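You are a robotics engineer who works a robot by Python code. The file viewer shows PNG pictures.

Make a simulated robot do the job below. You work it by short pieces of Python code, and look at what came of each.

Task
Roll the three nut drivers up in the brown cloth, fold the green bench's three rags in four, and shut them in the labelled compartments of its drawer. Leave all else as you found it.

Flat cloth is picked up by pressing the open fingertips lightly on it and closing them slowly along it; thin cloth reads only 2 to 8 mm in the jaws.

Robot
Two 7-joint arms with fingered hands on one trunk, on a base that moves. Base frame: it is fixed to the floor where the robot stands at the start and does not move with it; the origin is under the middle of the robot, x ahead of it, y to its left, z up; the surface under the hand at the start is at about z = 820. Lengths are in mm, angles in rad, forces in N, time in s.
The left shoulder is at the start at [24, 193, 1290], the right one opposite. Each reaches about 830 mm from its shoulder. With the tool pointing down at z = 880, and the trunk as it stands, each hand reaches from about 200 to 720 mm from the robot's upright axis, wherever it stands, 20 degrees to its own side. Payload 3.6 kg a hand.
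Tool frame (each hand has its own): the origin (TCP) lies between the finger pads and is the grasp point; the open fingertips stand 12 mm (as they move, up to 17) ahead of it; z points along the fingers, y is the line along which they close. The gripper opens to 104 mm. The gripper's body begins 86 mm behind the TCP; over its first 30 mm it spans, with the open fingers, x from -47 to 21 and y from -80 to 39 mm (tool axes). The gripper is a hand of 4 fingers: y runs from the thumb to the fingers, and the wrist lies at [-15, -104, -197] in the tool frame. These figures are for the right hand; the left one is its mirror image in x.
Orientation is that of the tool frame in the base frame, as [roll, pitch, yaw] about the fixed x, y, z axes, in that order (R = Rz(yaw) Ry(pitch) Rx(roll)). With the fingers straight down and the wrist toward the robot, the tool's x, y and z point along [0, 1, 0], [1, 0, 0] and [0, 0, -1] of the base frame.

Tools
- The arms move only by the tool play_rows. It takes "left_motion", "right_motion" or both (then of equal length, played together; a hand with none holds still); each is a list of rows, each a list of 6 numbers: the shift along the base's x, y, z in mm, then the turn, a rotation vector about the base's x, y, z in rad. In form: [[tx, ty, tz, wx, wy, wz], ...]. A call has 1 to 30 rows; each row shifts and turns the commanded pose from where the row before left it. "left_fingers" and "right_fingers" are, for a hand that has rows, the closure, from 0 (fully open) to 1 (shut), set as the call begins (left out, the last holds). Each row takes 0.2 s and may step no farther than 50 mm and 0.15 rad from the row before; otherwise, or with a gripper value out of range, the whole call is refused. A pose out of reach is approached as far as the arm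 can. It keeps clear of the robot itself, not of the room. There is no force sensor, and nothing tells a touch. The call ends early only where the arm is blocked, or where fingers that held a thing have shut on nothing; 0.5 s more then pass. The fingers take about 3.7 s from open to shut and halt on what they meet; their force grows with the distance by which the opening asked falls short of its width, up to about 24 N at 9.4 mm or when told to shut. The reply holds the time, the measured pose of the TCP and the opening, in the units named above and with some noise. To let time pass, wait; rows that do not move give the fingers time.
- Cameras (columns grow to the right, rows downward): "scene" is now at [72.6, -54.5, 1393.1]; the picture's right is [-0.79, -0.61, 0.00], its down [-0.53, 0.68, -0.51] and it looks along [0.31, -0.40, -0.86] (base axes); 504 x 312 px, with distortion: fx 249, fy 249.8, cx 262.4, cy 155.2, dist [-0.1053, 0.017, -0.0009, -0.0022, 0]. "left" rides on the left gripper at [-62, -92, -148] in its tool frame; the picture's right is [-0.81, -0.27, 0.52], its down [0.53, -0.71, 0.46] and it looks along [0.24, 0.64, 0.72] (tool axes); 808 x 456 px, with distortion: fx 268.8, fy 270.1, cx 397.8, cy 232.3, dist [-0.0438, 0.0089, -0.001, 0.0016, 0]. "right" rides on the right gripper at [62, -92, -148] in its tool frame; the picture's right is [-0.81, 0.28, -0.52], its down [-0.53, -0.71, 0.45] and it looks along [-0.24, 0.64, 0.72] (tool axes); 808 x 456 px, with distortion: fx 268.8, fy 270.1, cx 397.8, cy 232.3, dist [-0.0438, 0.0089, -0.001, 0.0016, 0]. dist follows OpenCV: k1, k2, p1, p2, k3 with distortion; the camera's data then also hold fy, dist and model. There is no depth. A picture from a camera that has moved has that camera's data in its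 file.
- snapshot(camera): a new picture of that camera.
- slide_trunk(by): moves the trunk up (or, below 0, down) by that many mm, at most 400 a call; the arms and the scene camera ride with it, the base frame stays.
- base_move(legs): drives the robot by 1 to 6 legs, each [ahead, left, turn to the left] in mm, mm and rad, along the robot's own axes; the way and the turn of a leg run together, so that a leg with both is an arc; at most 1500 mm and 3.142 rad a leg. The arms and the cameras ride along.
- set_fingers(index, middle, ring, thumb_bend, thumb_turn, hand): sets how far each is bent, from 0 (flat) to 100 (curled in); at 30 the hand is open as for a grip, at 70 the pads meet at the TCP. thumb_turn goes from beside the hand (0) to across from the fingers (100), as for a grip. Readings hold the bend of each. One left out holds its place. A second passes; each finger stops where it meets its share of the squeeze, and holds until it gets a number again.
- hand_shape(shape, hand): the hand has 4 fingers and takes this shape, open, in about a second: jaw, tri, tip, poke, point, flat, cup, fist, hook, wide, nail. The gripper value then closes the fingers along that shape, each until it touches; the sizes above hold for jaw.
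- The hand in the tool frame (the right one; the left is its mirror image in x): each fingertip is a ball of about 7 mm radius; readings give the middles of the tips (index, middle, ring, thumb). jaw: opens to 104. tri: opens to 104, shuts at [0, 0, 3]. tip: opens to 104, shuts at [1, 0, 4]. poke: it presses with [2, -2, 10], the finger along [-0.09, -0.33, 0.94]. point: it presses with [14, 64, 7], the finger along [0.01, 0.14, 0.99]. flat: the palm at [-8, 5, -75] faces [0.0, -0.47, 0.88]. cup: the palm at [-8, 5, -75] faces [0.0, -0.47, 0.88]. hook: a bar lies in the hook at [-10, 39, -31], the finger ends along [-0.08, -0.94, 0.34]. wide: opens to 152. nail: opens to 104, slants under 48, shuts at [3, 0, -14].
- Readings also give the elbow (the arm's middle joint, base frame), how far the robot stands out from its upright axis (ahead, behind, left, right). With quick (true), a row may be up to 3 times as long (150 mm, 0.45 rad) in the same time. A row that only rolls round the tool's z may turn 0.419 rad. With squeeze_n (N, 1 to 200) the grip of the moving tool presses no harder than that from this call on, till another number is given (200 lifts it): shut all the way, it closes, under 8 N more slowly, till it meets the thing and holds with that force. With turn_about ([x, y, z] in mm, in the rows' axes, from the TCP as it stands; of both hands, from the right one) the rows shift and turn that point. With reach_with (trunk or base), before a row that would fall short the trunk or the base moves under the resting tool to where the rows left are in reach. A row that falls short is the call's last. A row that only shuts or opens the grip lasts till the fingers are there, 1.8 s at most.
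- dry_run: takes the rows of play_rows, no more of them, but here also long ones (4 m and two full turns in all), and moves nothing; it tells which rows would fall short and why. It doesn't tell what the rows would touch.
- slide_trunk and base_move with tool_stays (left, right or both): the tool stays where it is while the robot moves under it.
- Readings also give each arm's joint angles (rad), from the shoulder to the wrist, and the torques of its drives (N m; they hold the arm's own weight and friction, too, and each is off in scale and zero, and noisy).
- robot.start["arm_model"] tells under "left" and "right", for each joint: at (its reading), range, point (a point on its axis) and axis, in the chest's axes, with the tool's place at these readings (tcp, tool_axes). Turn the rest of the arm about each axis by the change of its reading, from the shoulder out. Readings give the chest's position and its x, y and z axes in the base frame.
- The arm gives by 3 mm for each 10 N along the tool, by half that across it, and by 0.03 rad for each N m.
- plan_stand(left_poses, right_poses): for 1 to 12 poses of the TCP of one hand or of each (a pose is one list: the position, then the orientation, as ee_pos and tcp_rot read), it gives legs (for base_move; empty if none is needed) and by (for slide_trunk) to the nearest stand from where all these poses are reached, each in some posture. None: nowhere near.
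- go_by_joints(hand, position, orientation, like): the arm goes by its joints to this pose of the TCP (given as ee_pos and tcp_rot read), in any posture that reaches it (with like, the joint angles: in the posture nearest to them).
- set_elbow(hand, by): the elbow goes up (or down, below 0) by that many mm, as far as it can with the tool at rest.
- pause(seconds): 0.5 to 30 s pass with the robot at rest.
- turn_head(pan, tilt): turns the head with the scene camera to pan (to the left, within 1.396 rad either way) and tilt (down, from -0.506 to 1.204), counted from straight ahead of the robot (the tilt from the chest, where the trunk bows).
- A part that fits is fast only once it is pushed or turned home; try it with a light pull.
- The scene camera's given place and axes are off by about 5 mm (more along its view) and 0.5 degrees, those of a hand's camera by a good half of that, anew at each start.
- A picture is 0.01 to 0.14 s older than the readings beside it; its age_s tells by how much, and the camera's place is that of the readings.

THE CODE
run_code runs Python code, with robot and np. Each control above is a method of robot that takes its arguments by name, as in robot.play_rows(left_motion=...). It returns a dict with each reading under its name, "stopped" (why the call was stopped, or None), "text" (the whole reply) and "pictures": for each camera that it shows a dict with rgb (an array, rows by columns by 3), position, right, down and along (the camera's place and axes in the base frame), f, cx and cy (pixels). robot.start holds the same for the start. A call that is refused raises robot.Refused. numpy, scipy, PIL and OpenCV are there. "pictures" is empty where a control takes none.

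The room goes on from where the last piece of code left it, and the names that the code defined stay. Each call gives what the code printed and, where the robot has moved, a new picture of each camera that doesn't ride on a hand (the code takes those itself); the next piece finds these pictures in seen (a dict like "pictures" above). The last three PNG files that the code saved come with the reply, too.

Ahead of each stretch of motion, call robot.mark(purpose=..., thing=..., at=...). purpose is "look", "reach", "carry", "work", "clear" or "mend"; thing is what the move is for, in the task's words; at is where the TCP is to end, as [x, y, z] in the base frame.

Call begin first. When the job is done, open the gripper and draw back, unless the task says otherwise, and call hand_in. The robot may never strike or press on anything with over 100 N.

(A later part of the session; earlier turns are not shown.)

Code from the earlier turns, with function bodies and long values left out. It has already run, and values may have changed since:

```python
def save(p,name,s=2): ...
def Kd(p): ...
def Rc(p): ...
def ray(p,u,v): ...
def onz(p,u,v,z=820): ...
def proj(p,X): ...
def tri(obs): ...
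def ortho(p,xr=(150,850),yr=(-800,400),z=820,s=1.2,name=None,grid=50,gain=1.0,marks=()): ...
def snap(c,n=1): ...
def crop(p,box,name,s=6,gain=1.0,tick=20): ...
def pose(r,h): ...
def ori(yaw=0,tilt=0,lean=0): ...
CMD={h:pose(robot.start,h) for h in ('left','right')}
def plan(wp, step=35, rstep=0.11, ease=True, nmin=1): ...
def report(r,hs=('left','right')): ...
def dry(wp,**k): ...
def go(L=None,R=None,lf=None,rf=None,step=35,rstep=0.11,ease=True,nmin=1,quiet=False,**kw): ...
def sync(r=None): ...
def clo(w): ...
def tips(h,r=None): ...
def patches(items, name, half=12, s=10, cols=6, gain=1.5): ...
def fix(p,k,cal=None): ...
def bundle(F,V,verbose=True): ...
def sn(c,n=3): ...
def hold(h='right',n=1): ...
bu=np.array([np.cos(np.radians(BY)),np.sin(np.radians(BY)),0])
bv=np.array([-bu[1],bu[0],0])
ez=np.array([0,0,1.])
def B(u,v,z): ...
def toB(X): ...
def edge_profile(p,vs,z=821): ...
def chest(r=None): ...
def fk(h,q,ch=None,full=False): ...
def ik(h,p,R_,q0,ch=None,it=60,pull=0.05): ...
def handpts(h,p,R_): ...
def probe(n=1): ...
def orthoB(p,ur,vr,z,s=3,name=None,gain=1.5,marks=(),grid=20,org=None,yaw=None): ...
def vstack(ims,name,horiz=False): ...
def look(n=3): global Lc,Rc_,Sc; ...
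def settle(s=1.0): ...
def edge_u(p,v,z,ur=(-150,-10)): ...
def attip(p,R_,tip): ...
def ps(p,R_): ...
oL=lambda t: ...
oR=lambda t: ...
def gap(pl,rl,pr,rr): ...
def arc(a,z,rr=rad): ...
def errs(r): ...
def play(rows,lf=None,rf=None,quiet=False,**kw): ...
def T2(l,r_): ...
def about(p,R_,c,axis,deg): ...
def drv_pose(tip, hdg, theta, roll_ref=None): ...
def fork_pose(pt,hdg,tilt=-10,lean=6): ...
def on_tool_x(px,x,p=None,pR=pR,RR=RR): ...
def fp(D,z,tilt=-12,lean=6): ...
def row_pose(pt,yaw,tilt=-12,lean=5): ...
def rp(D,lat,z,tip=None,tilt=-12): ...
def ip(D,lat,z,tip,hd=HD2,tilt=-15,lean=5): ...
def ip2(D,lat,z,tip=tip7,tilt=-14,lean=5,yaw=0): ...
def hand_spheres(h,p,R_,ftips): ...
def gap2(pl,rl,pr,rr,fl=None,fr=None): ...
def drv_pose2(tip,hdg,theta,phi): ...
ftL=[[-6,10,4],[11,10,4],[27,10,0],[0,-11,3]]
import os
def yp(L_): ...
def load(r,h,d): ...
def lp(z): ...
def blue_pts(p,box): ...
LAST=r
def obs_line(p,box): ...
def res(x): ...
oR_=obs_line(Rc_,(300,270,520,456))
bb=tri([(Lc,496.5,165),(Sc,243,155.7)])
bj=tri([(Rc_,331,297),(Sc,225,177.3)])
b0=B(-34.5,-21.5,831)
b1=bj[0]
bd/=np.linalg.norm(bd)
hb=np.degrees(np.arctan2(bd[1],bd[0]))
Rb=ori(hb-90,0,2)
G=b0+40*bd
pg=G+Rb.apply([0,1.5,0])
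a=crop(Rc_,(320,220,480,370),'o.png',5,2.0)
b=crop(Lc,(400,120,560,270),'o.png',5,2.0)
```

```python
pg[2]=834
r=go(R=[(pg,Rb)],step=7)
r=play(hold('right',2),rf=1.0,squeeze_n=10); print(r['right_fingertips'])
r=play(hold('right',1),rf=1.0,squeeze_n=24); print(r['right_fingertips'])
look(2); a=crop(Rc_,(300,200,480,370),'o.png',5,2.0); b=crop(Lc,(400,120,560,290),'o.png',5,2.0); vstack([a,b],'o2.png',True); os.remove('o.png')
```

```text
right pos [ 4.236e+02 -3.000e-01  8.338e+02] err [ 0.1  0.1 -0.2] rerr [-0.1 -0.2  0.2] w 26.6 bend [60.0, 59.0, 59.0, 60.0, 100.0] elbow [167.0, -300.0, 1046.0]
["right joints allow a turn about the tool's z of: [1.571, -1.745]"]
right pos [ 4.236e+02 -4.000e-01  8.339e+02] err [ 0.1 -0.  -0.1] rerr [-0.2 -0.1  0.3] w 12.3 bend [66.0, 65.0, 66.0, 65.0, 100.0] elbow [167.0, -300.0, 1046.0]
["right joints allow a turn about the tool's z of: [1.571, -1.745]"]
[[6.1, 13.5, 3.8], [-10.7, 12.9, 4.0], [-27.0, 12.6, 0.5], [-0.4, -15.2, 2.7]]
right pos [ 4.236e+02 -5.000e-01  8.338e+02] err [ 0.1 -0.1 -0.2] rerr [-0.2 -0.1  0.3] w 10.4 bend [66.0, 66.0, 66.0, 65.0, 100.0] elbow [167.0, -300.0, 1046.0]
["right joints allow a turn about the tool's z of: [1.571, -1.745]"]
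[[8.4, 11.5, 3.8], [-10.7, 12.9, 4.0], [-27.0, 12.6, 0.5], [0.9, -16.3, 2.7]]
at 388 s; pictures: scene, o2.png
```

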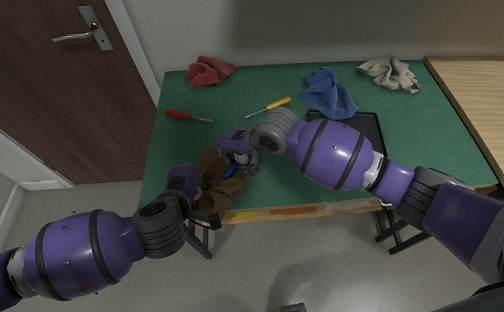

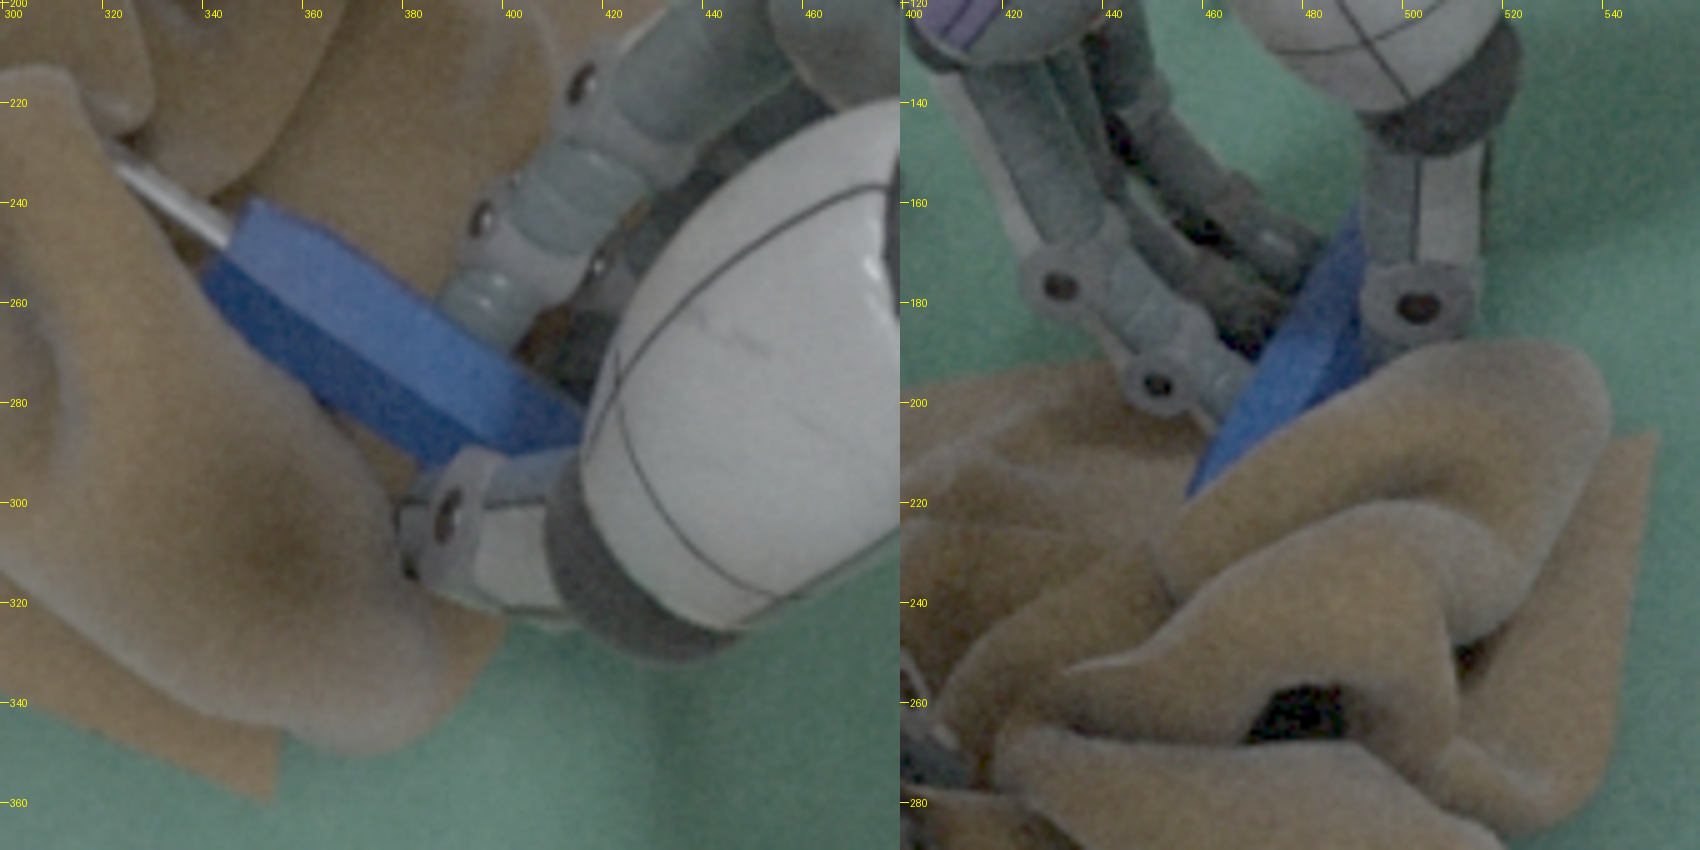

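```python
dQ=0.55*bu-0.835*bv; H=B(-140,90,848)
def bp(L_,z=848,yaw=27): q=H+L_*dQ; q[2]=z; return (q,ori(yaw,6,0))
print(gap2(B(-140,90,834),ori(5,-3,-4),*bp(150),ftL,LAST['right_fingertips']))
robot.mark(purpose='mend',thing='blue nut driver (pull its shaft out through the weave)',at=[float(x) for x in bp(290)[0]])
r=go(L=[(B(-140,90,852),ori(2,-8,-5))]*2,R=[(pg+np.array([3,-8,12]),ori(38,3,1)),bp(150)],step=8,rstep=0.08)
print(round(-load(r,'right',dQ),1),round(load(r,'left',dQ),1))
look(2); a=crop(Rc_,(200,150,480,370),'o.png',4,2.0); b=crop(Lc,(360,110,560,330),'o.png',4,2.0); vstack([a,b],'o2.png',True); os.remove('o.png')
```

```text
(np.float64(43.8), 28, 28)
left pos [360.7  92.3 852.7] err [ 0.2 -2.2  0.7] rerr [-0.2 -0.1 -0. ] w 0.0 bend [68.0, 70.0, 72.0, 70.0, 100.0] elbow [143.0, 390.0, 1091.0]
right pos [424.8 -37.7 848.1] err [-1.6  2.6  0.1] rerr [ 0.2 -0.1  0.2] w 9.0 bend [67.0, 67.0, 68.0, 65.0, 100.0] elbow [159.0, -300.0, 1041.0]
["left joints allow a turn about the tool's z of: [1.571, -1.222]", "right joints allow a turn about the tool's z of: [2.094, -1.92]"]
3.0 2.0
at 391 s; pictures: scene, o2.png
```

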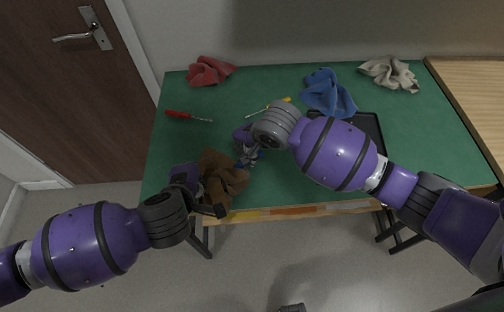

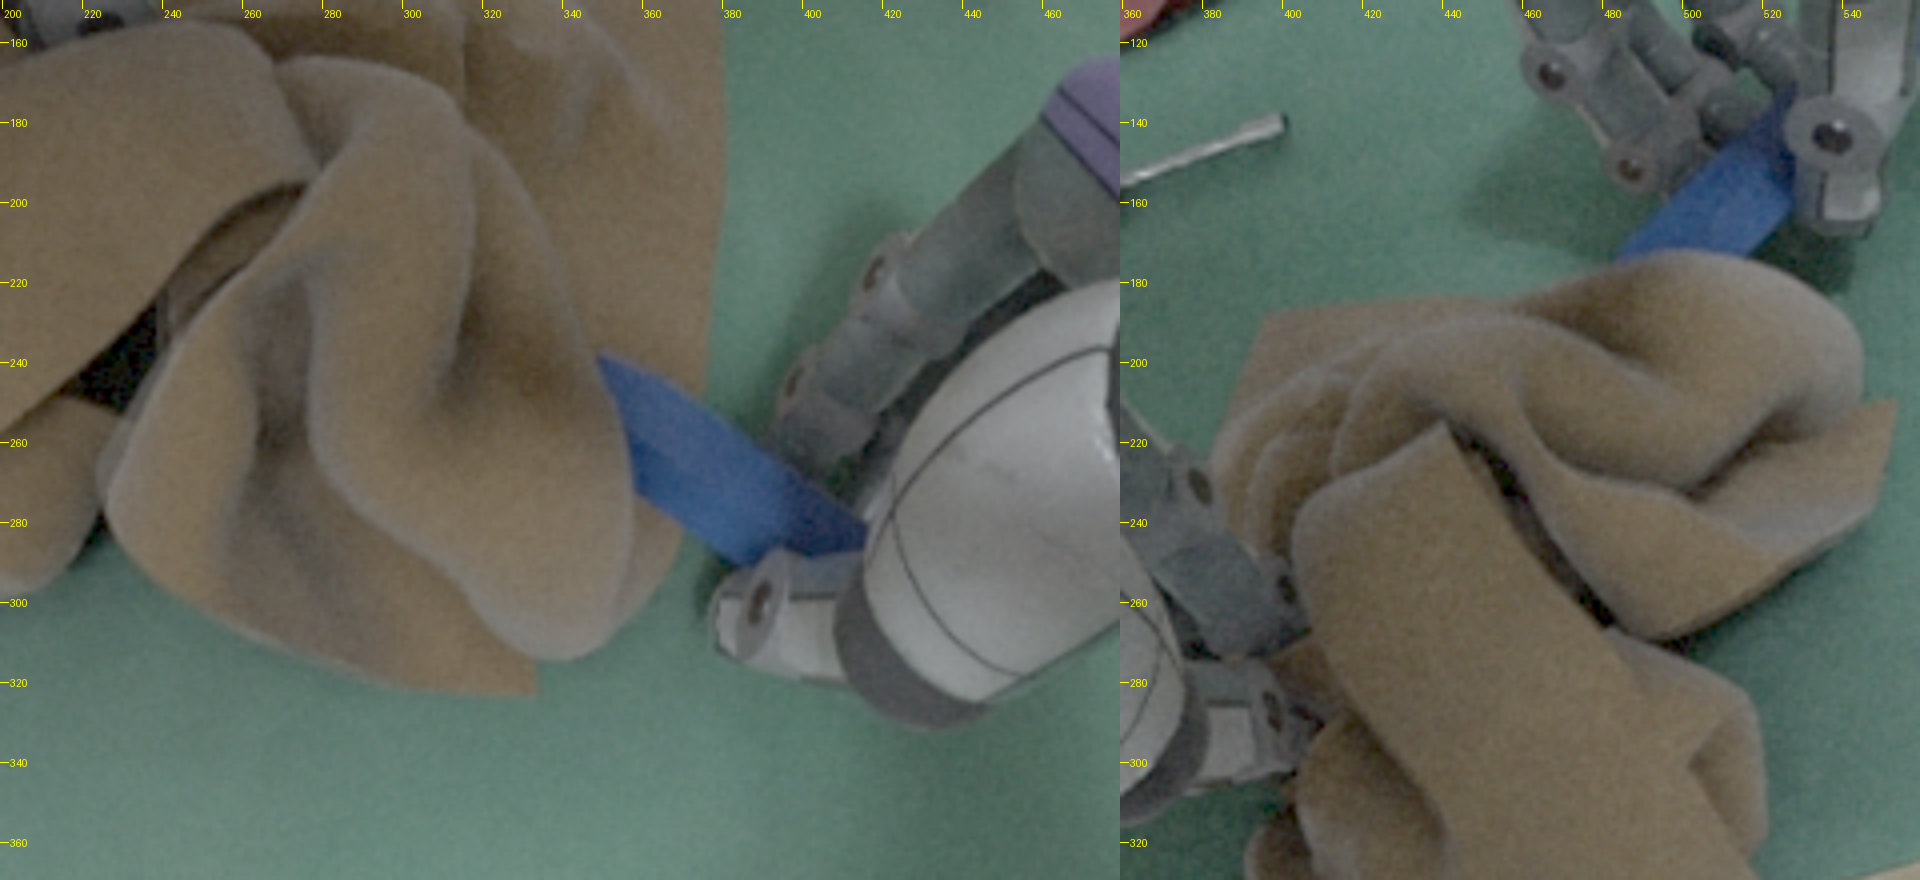

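```python
Rl3=ori(5,-2,-4)
r=go(L=[(B(-140,90,835),Rl3)],R=[bp(149,842)],step=7,quiet=True); print('lz',round(load(r,'left',ez),1))
for z in (828,822):
    r=go(L=[(B(-140,90,z),Rl3)],step=3,quiet=True); print('lz',round(load(r,'left',ez),1),r['stopped'])
def pull(Ls,lim=6.0,z=842):
    hist=[]
    for L_ in Ls:
        r=go(R=[bp(L_,z)],step=6,quiet=True)
        eR=-load(r,'right',dQ); hist.append(eR)
        print(L_,'right',round(eR,1),'left',round(load(r,'left',dQ),1),'lz',round(load(r,'left',ez),1),r['left_bend'][:4],r['right_bend'][:4],r['right_gripper_width'],r['stopped'])
        if r['stopped'] or eR>lim: break
pull((153,157,161,165,169))
look(2); a=crop(Rc_,(200,150,480,370),'o.png',4,2.0); b=crop(Lc,(360,110,560,330),'o.png',4,2.0); vstack([a,b],'o2.png',True); os.remove('o.png')
```

```text
lz 5.1
lz 10.0 None
lz 14.9 None
153 right 4.1 left 4.2 lz 14.8 [68.0, 70.0, 72.0, 70.0] [67.0, 67.0, 67.0, 65.0] 8.1 None
157 right 5.1 left 4.5 lz 14.6 [67.0, 70.0, 72.0, 70.0] [66.0, 67.0, 67.0, 65.0] 8.1 None
161 right -0.4 left 4.0 lz 14.5 [68.0, 70.0, 72.0, 70.0] [73.0, 70.0, 70.0, 73.0] 2.8 None
165 right 0.1 left 4.0 lz 14.5 [68.0, 70.0, 72.0, 70.0] [73.0, 69.0, 70.0, 73.0] 2.2 None
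169 right -0.1 left 4.0 lz 14.5 [68.0, 70.0, 72.0, 70.0] [73.0, 69.0, 71.0, 73.0] 2.2 None
at 398 s; pictures: scene, o2.png
```

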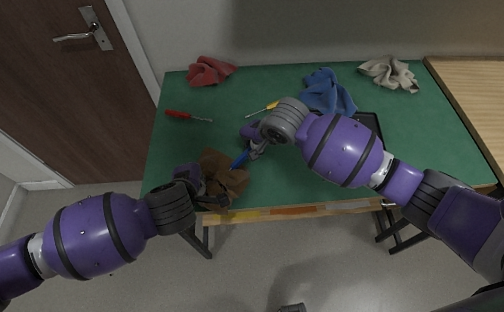

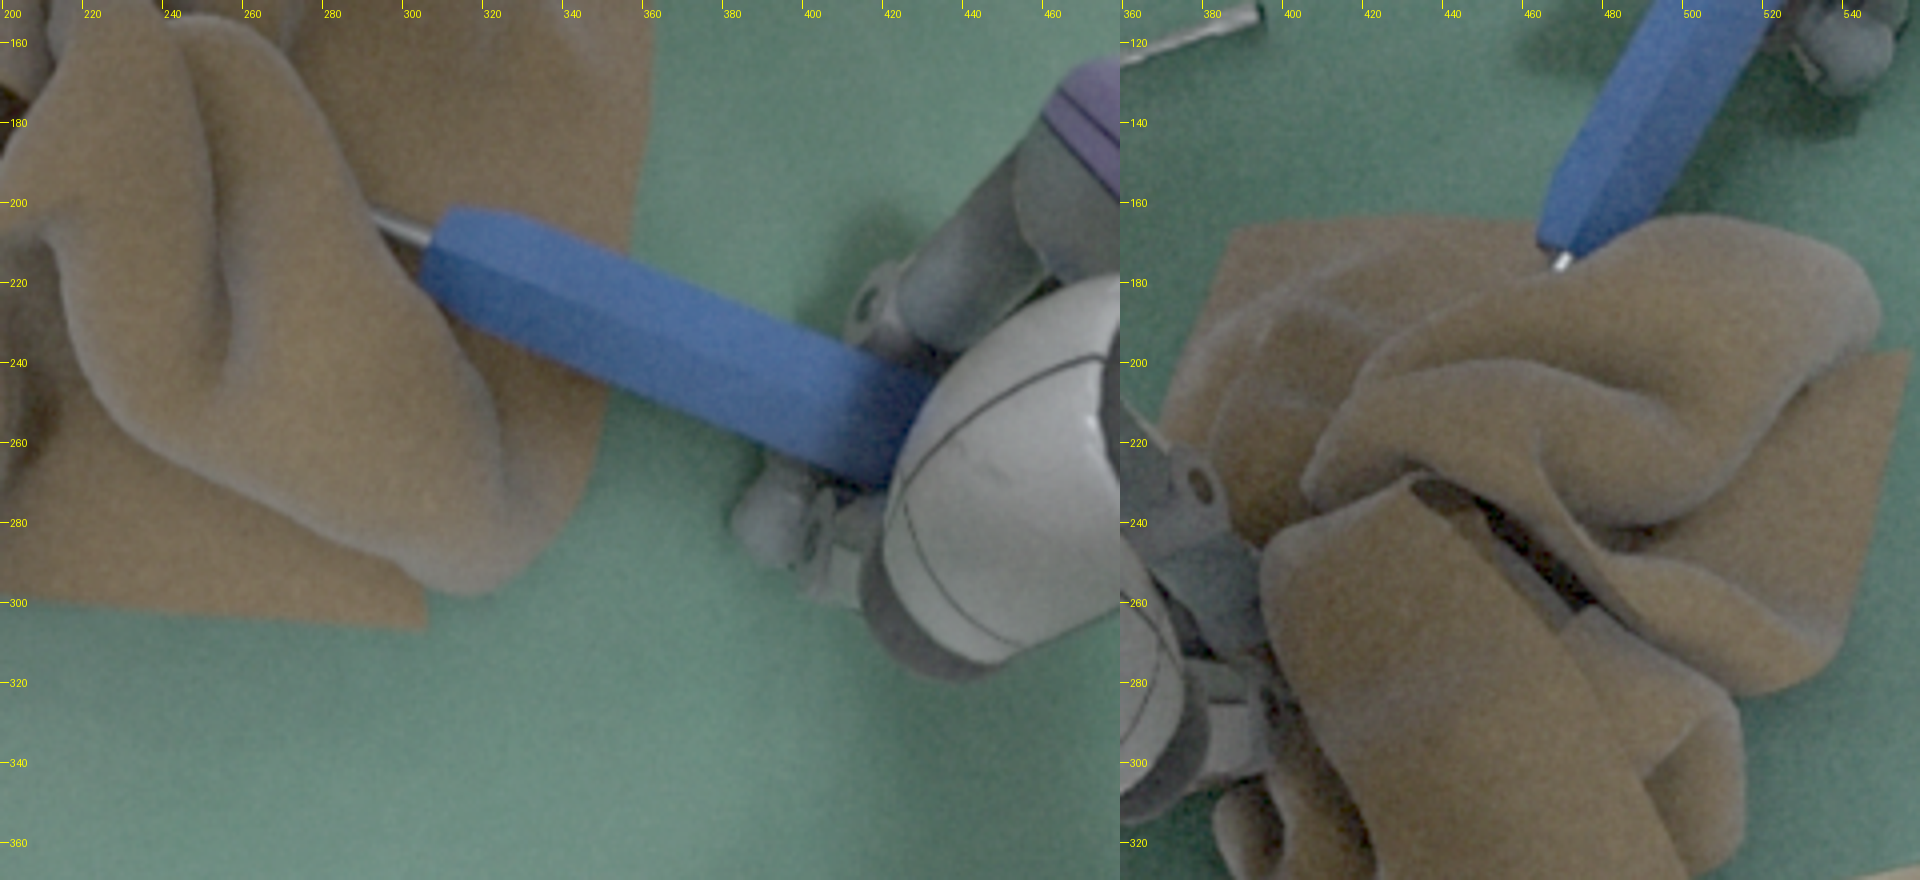

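```python
robot.mark(purpose='mend',thing='blue nut driver (set down, to grip its shaft at the handle)',at=[float(x) for x in bp(169,880)[0]])
r=go(L=[(B(-140,90,840),Rl3)],R=[bp(169,832)],step=7,quiet=True)
r=play(hold('right',1),rf=clo(34),quiet=True)
hL4=(B(-140,92,874),ori(0,-10,-5))
r=go(L=[(B(-140,90,842),Rl3),hL4],R=[bp(169,860),bp(150,888)],step=16,quiet=True)
r=robot.hand_shape(shape='tip',hand='right'); LAST=r
look(3); crop(Lc,(370,110,560,320),'l.png',5,2.0); crop(Rc_,(230,170,480,400),'r.png',4,2.0); crop(Sc,(185,125,275,215),'s.png',9,1.7)
```

```text
at 406 s; pictures: scene, l.png, r.png, s.png
```

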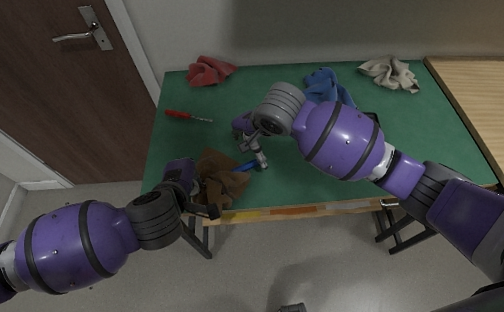

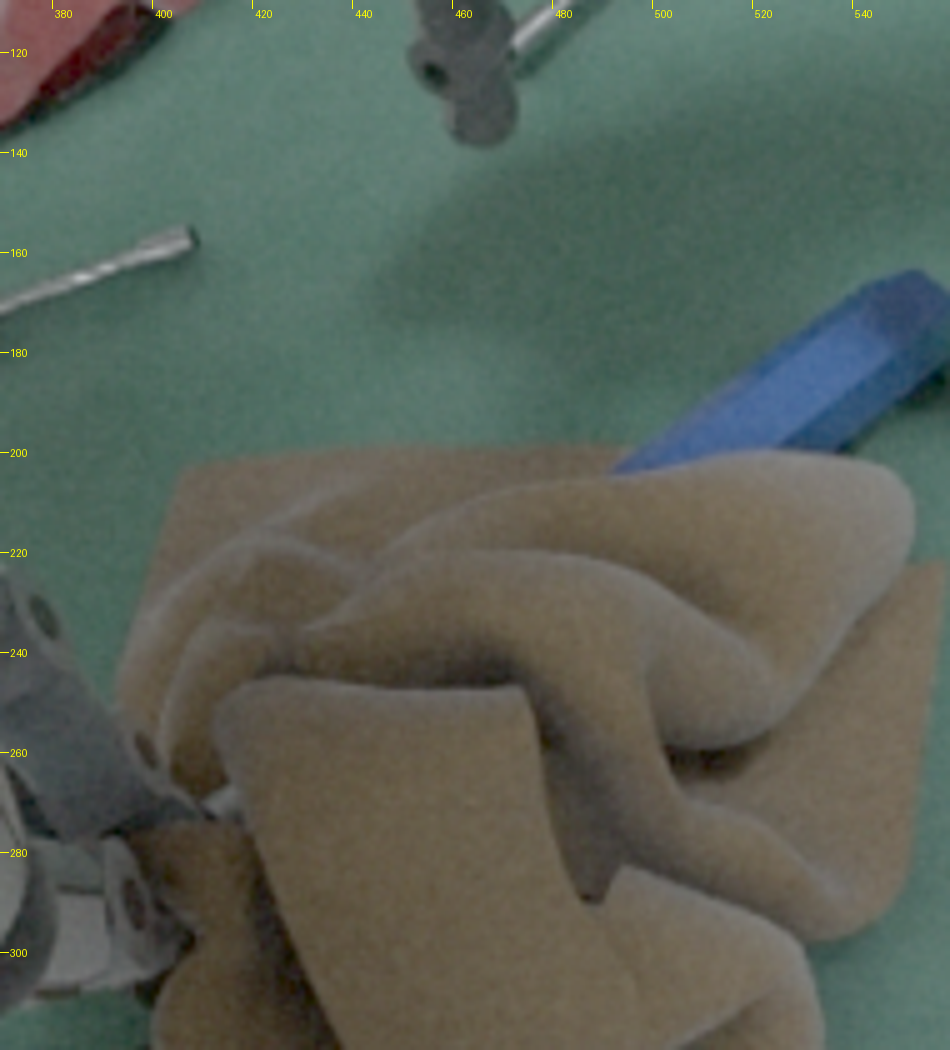

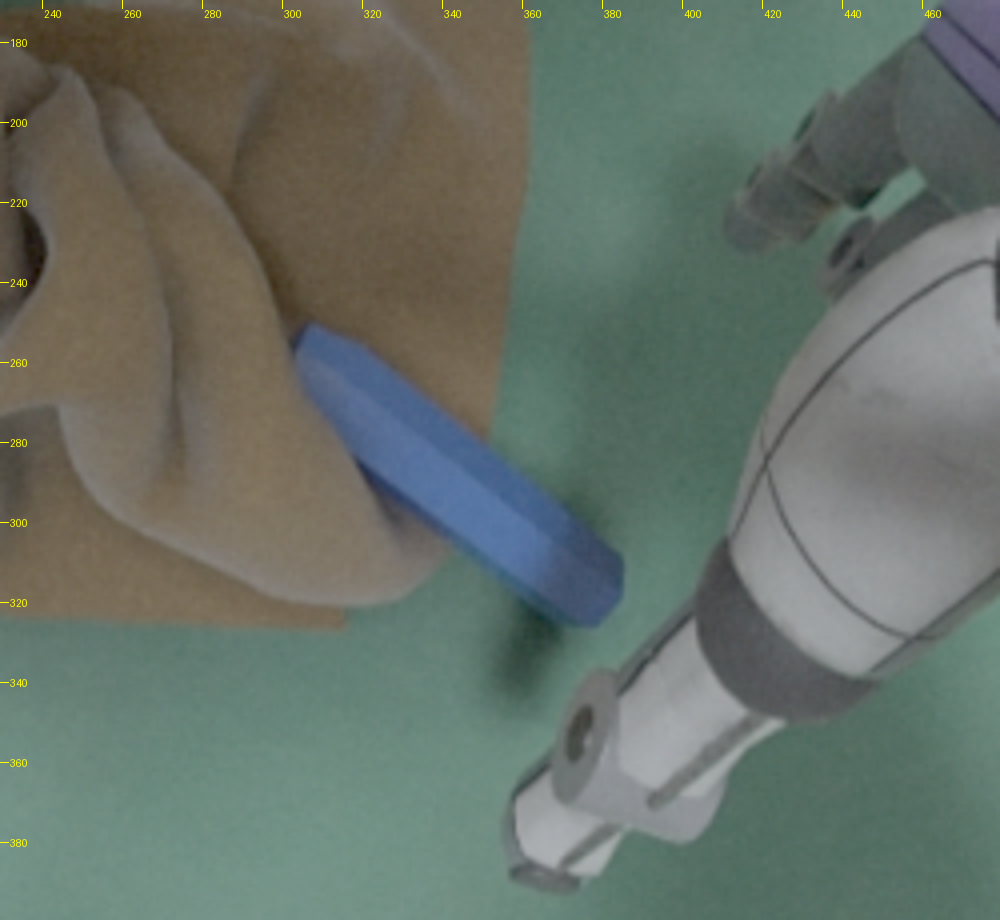

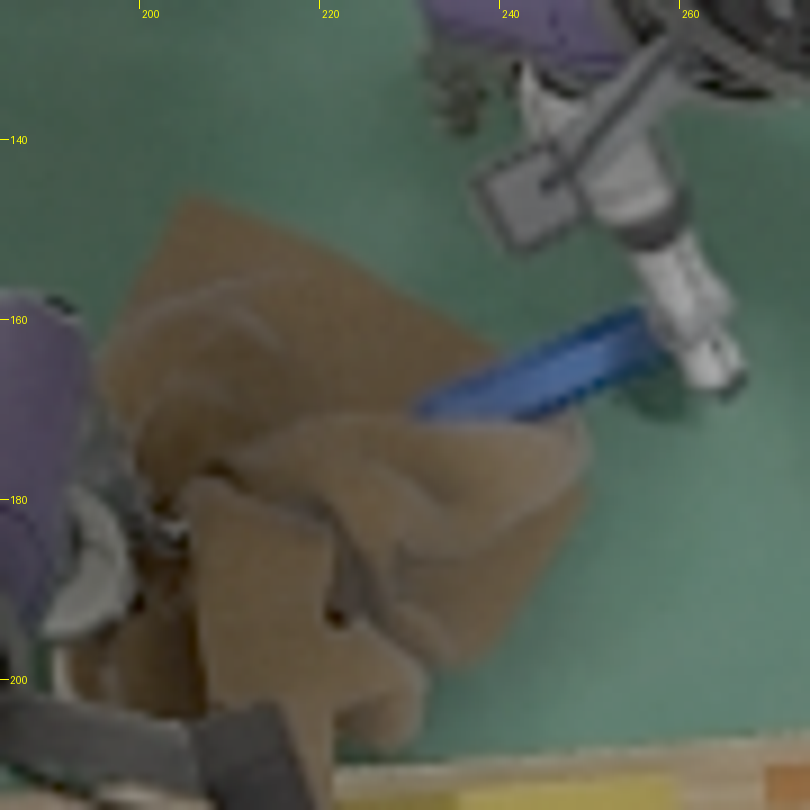

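```python
bb=tri([(Lc,553,173),(Rc_,379,317)]); bj=tri([(Rc_,303,257),(Sc,231,171)]); st_=tri([(Lc,414,270),(Sc,204,183.5)])
print(toB(bb[0]),bb[1],toB(bj[0]),bj[1],toB(st_[0]),st_[1])
bd=bj[0]-bb[0]; print(np.linalg.norm(bd)); bd/=np.linalg.norm(bd); print(toB(bj[0]+75*bd),np.degrees(np.arcsin(bd[2])),np.degrees(np.arctan2(bd[1],bd[0])))
a=crop(Lc,(370,230,450,320),'o.png',10,2.2); b=crop(Rc_,(130,110,290,290),'o.png',5,2.2); vstack([a,b],'o2.png',True); os.remove('o.png')
```

```text
[-54.68950389 -54.94312884 825.63487945] [0.5, 0.5] [-103.06314827   10.61103308  866.78490281] [0.2, 0.2] [-137.14169413   74.11076688  874.9144618 ] [0.6, 0.6]
91.27257001736729
[-142.81247633   64.4778426   900.59847627] 26.79808106783344 119.12431118163276
at 406 s; pictures: o2.png
```

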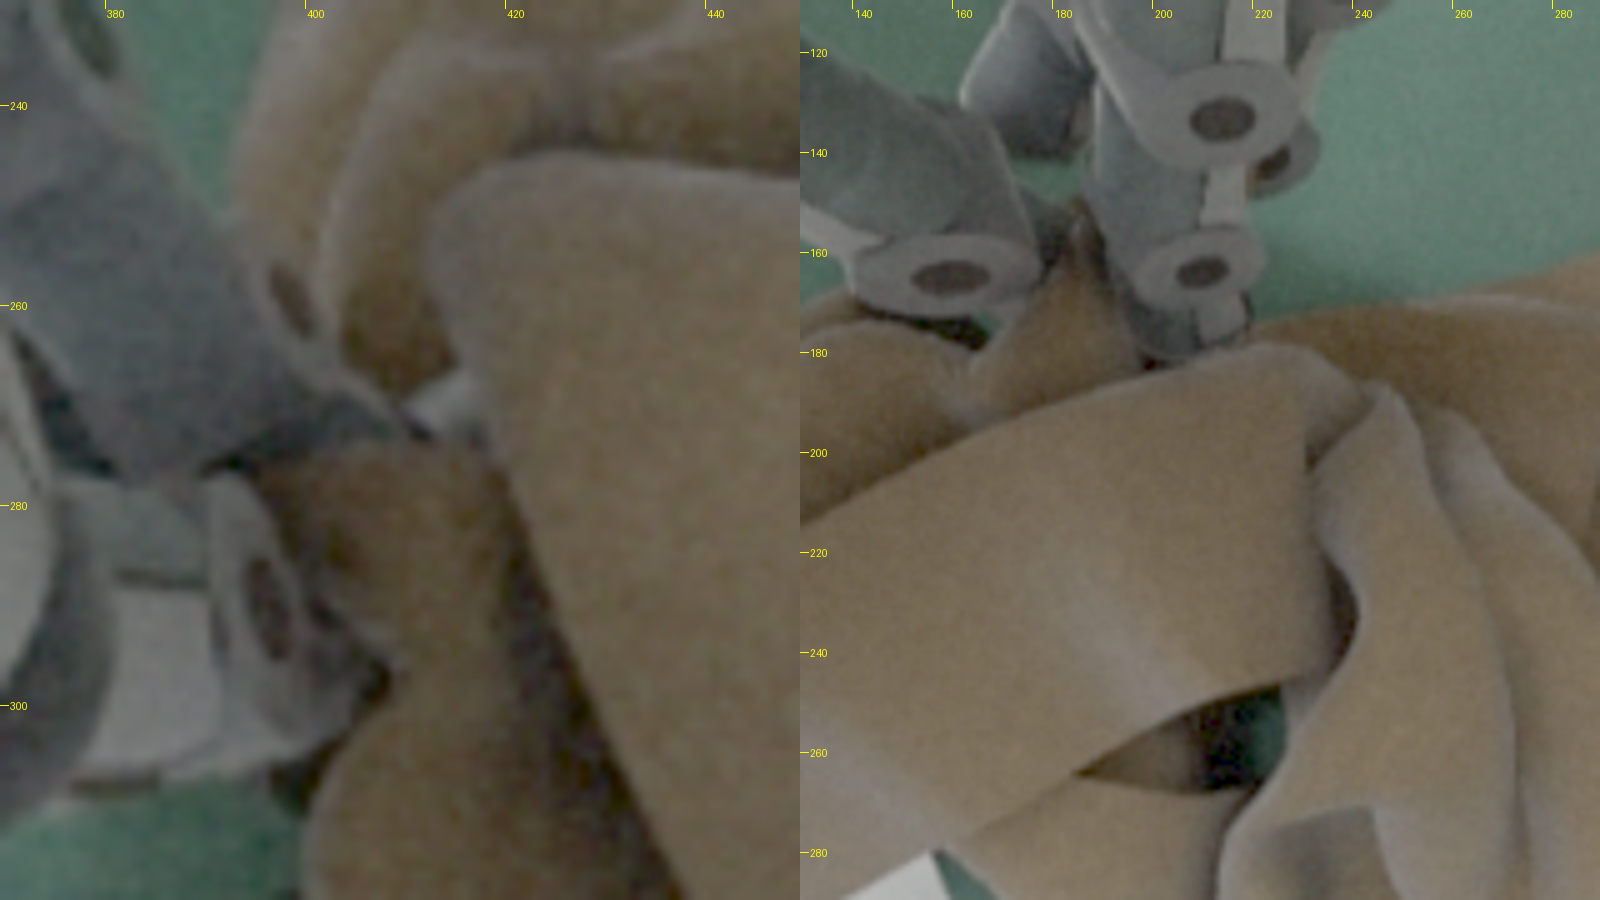

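```python
look(1)
save(Sc,'s.png',2); save(Lc,'l.png',2); save(Rc_,'r.png',2)
print(CMD)
```

```text
{'left': (array([360.72472203,  96.44333392, 874.        ]), Rotation.from_matrix(array([[ 1.51344359e-02,  9.84807753e-01,  1.72987394e-01],
                            [ 9.96194698e-01,  2.56739074e-16, -8.71557427e-02],
                            [-8.58316512e-02,  1.73648178e-01, -9.81060262e-01]]))), 'right': (array([426.3870421 , -40.25806411, 888.        ]), Rotation.from_matrix(array([[-4.53990500e-01,  8.86125497e-01, -9.31355427e-02],
                            [ 8.91006524e-01,  4.51503492e-01, -4.74549293e-02],
                            [-6.93889390e-18, -1.04528463e-01, -9.94521895e-01]])))}
at 409 s; pictures: s.png, l.png, r.png
```

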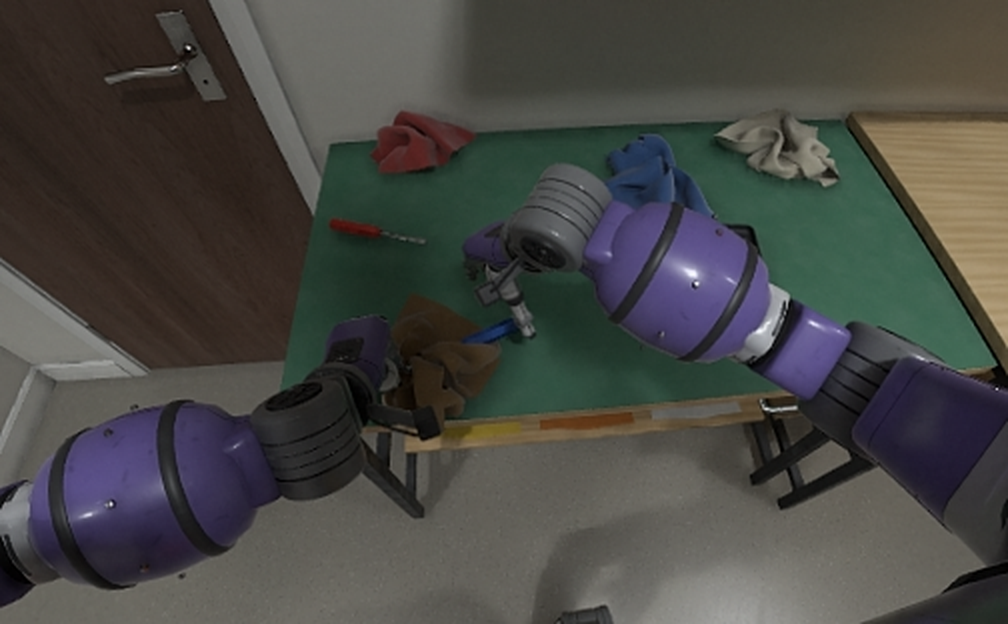

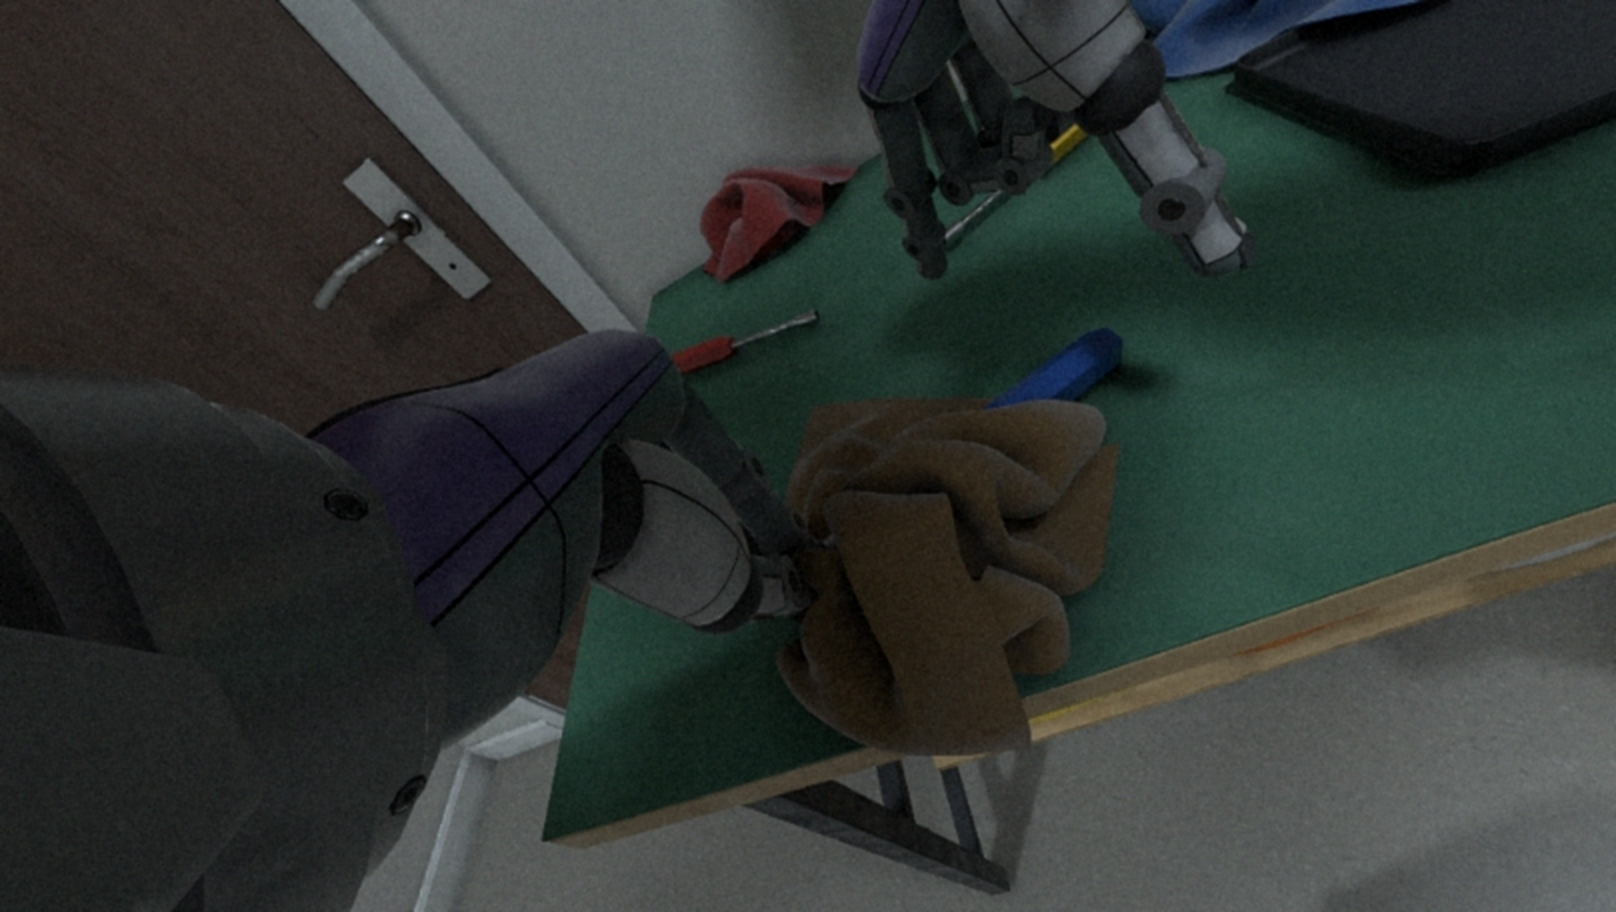

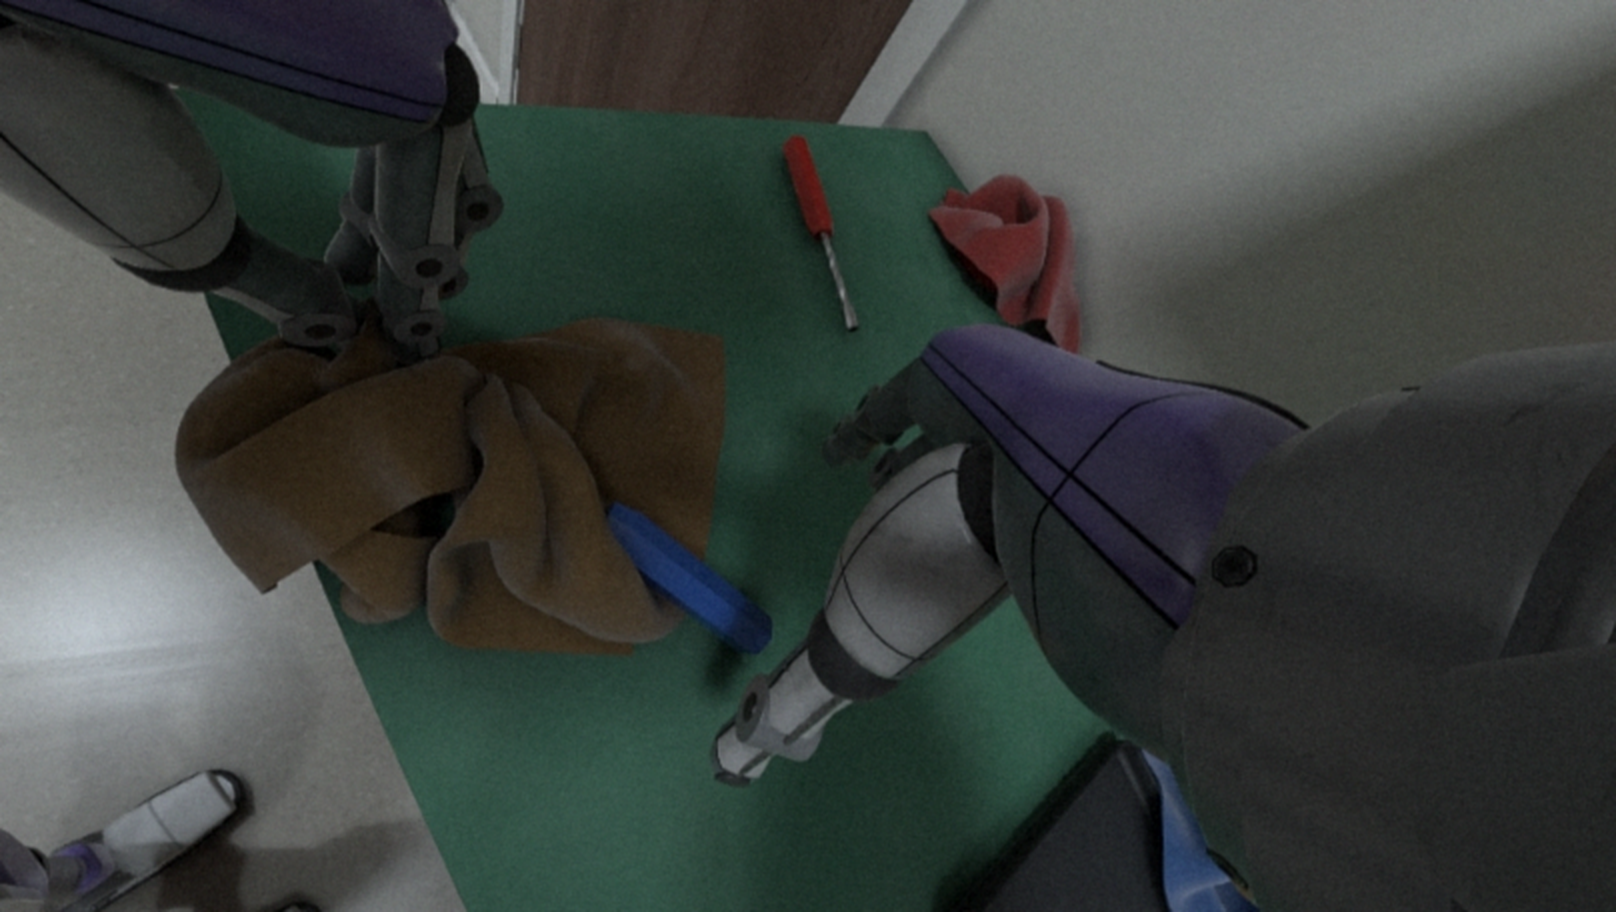

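```python
look(5)
crop(Lc,(370,140,590,390),'l.png',5,1.7)
crop(Rc_,(80,130,410,350),'r.png',4,1.7)
crop(Sc,(180,130,290,225),'s.png',9,1.4)
report(LAST)
print(T2((553,172),(378,318)), toB(T2((553,172),(378,318))[0]))
```

```text
left pos [360.3  96.4 874.2] err [-0.4 -0.   0.2] rerr [ 0.   0.3 -0. ] w 0.0 bend [70.0, 70.0, 72.0, 70.0, 100.0] elbow [141.0, 401.0, 1101.0]
right pos [426.  -40.7 887.6] err [-0.4 -0.4 -0.4] rerr [-0.  -0.2 -0. ] w 93.5 bend [31.0, 90.0, 93.0, 33.0, 98.0] elbow [170.0, -308.0, 1052.0]
(array([423.9094132 , -59.24545663, 829.02527921]), [0.9, 0.9]) [-57.54492074 -54.39830807 829.02527921]
at 413 s; pictures: l.png, r.png, s.png
```

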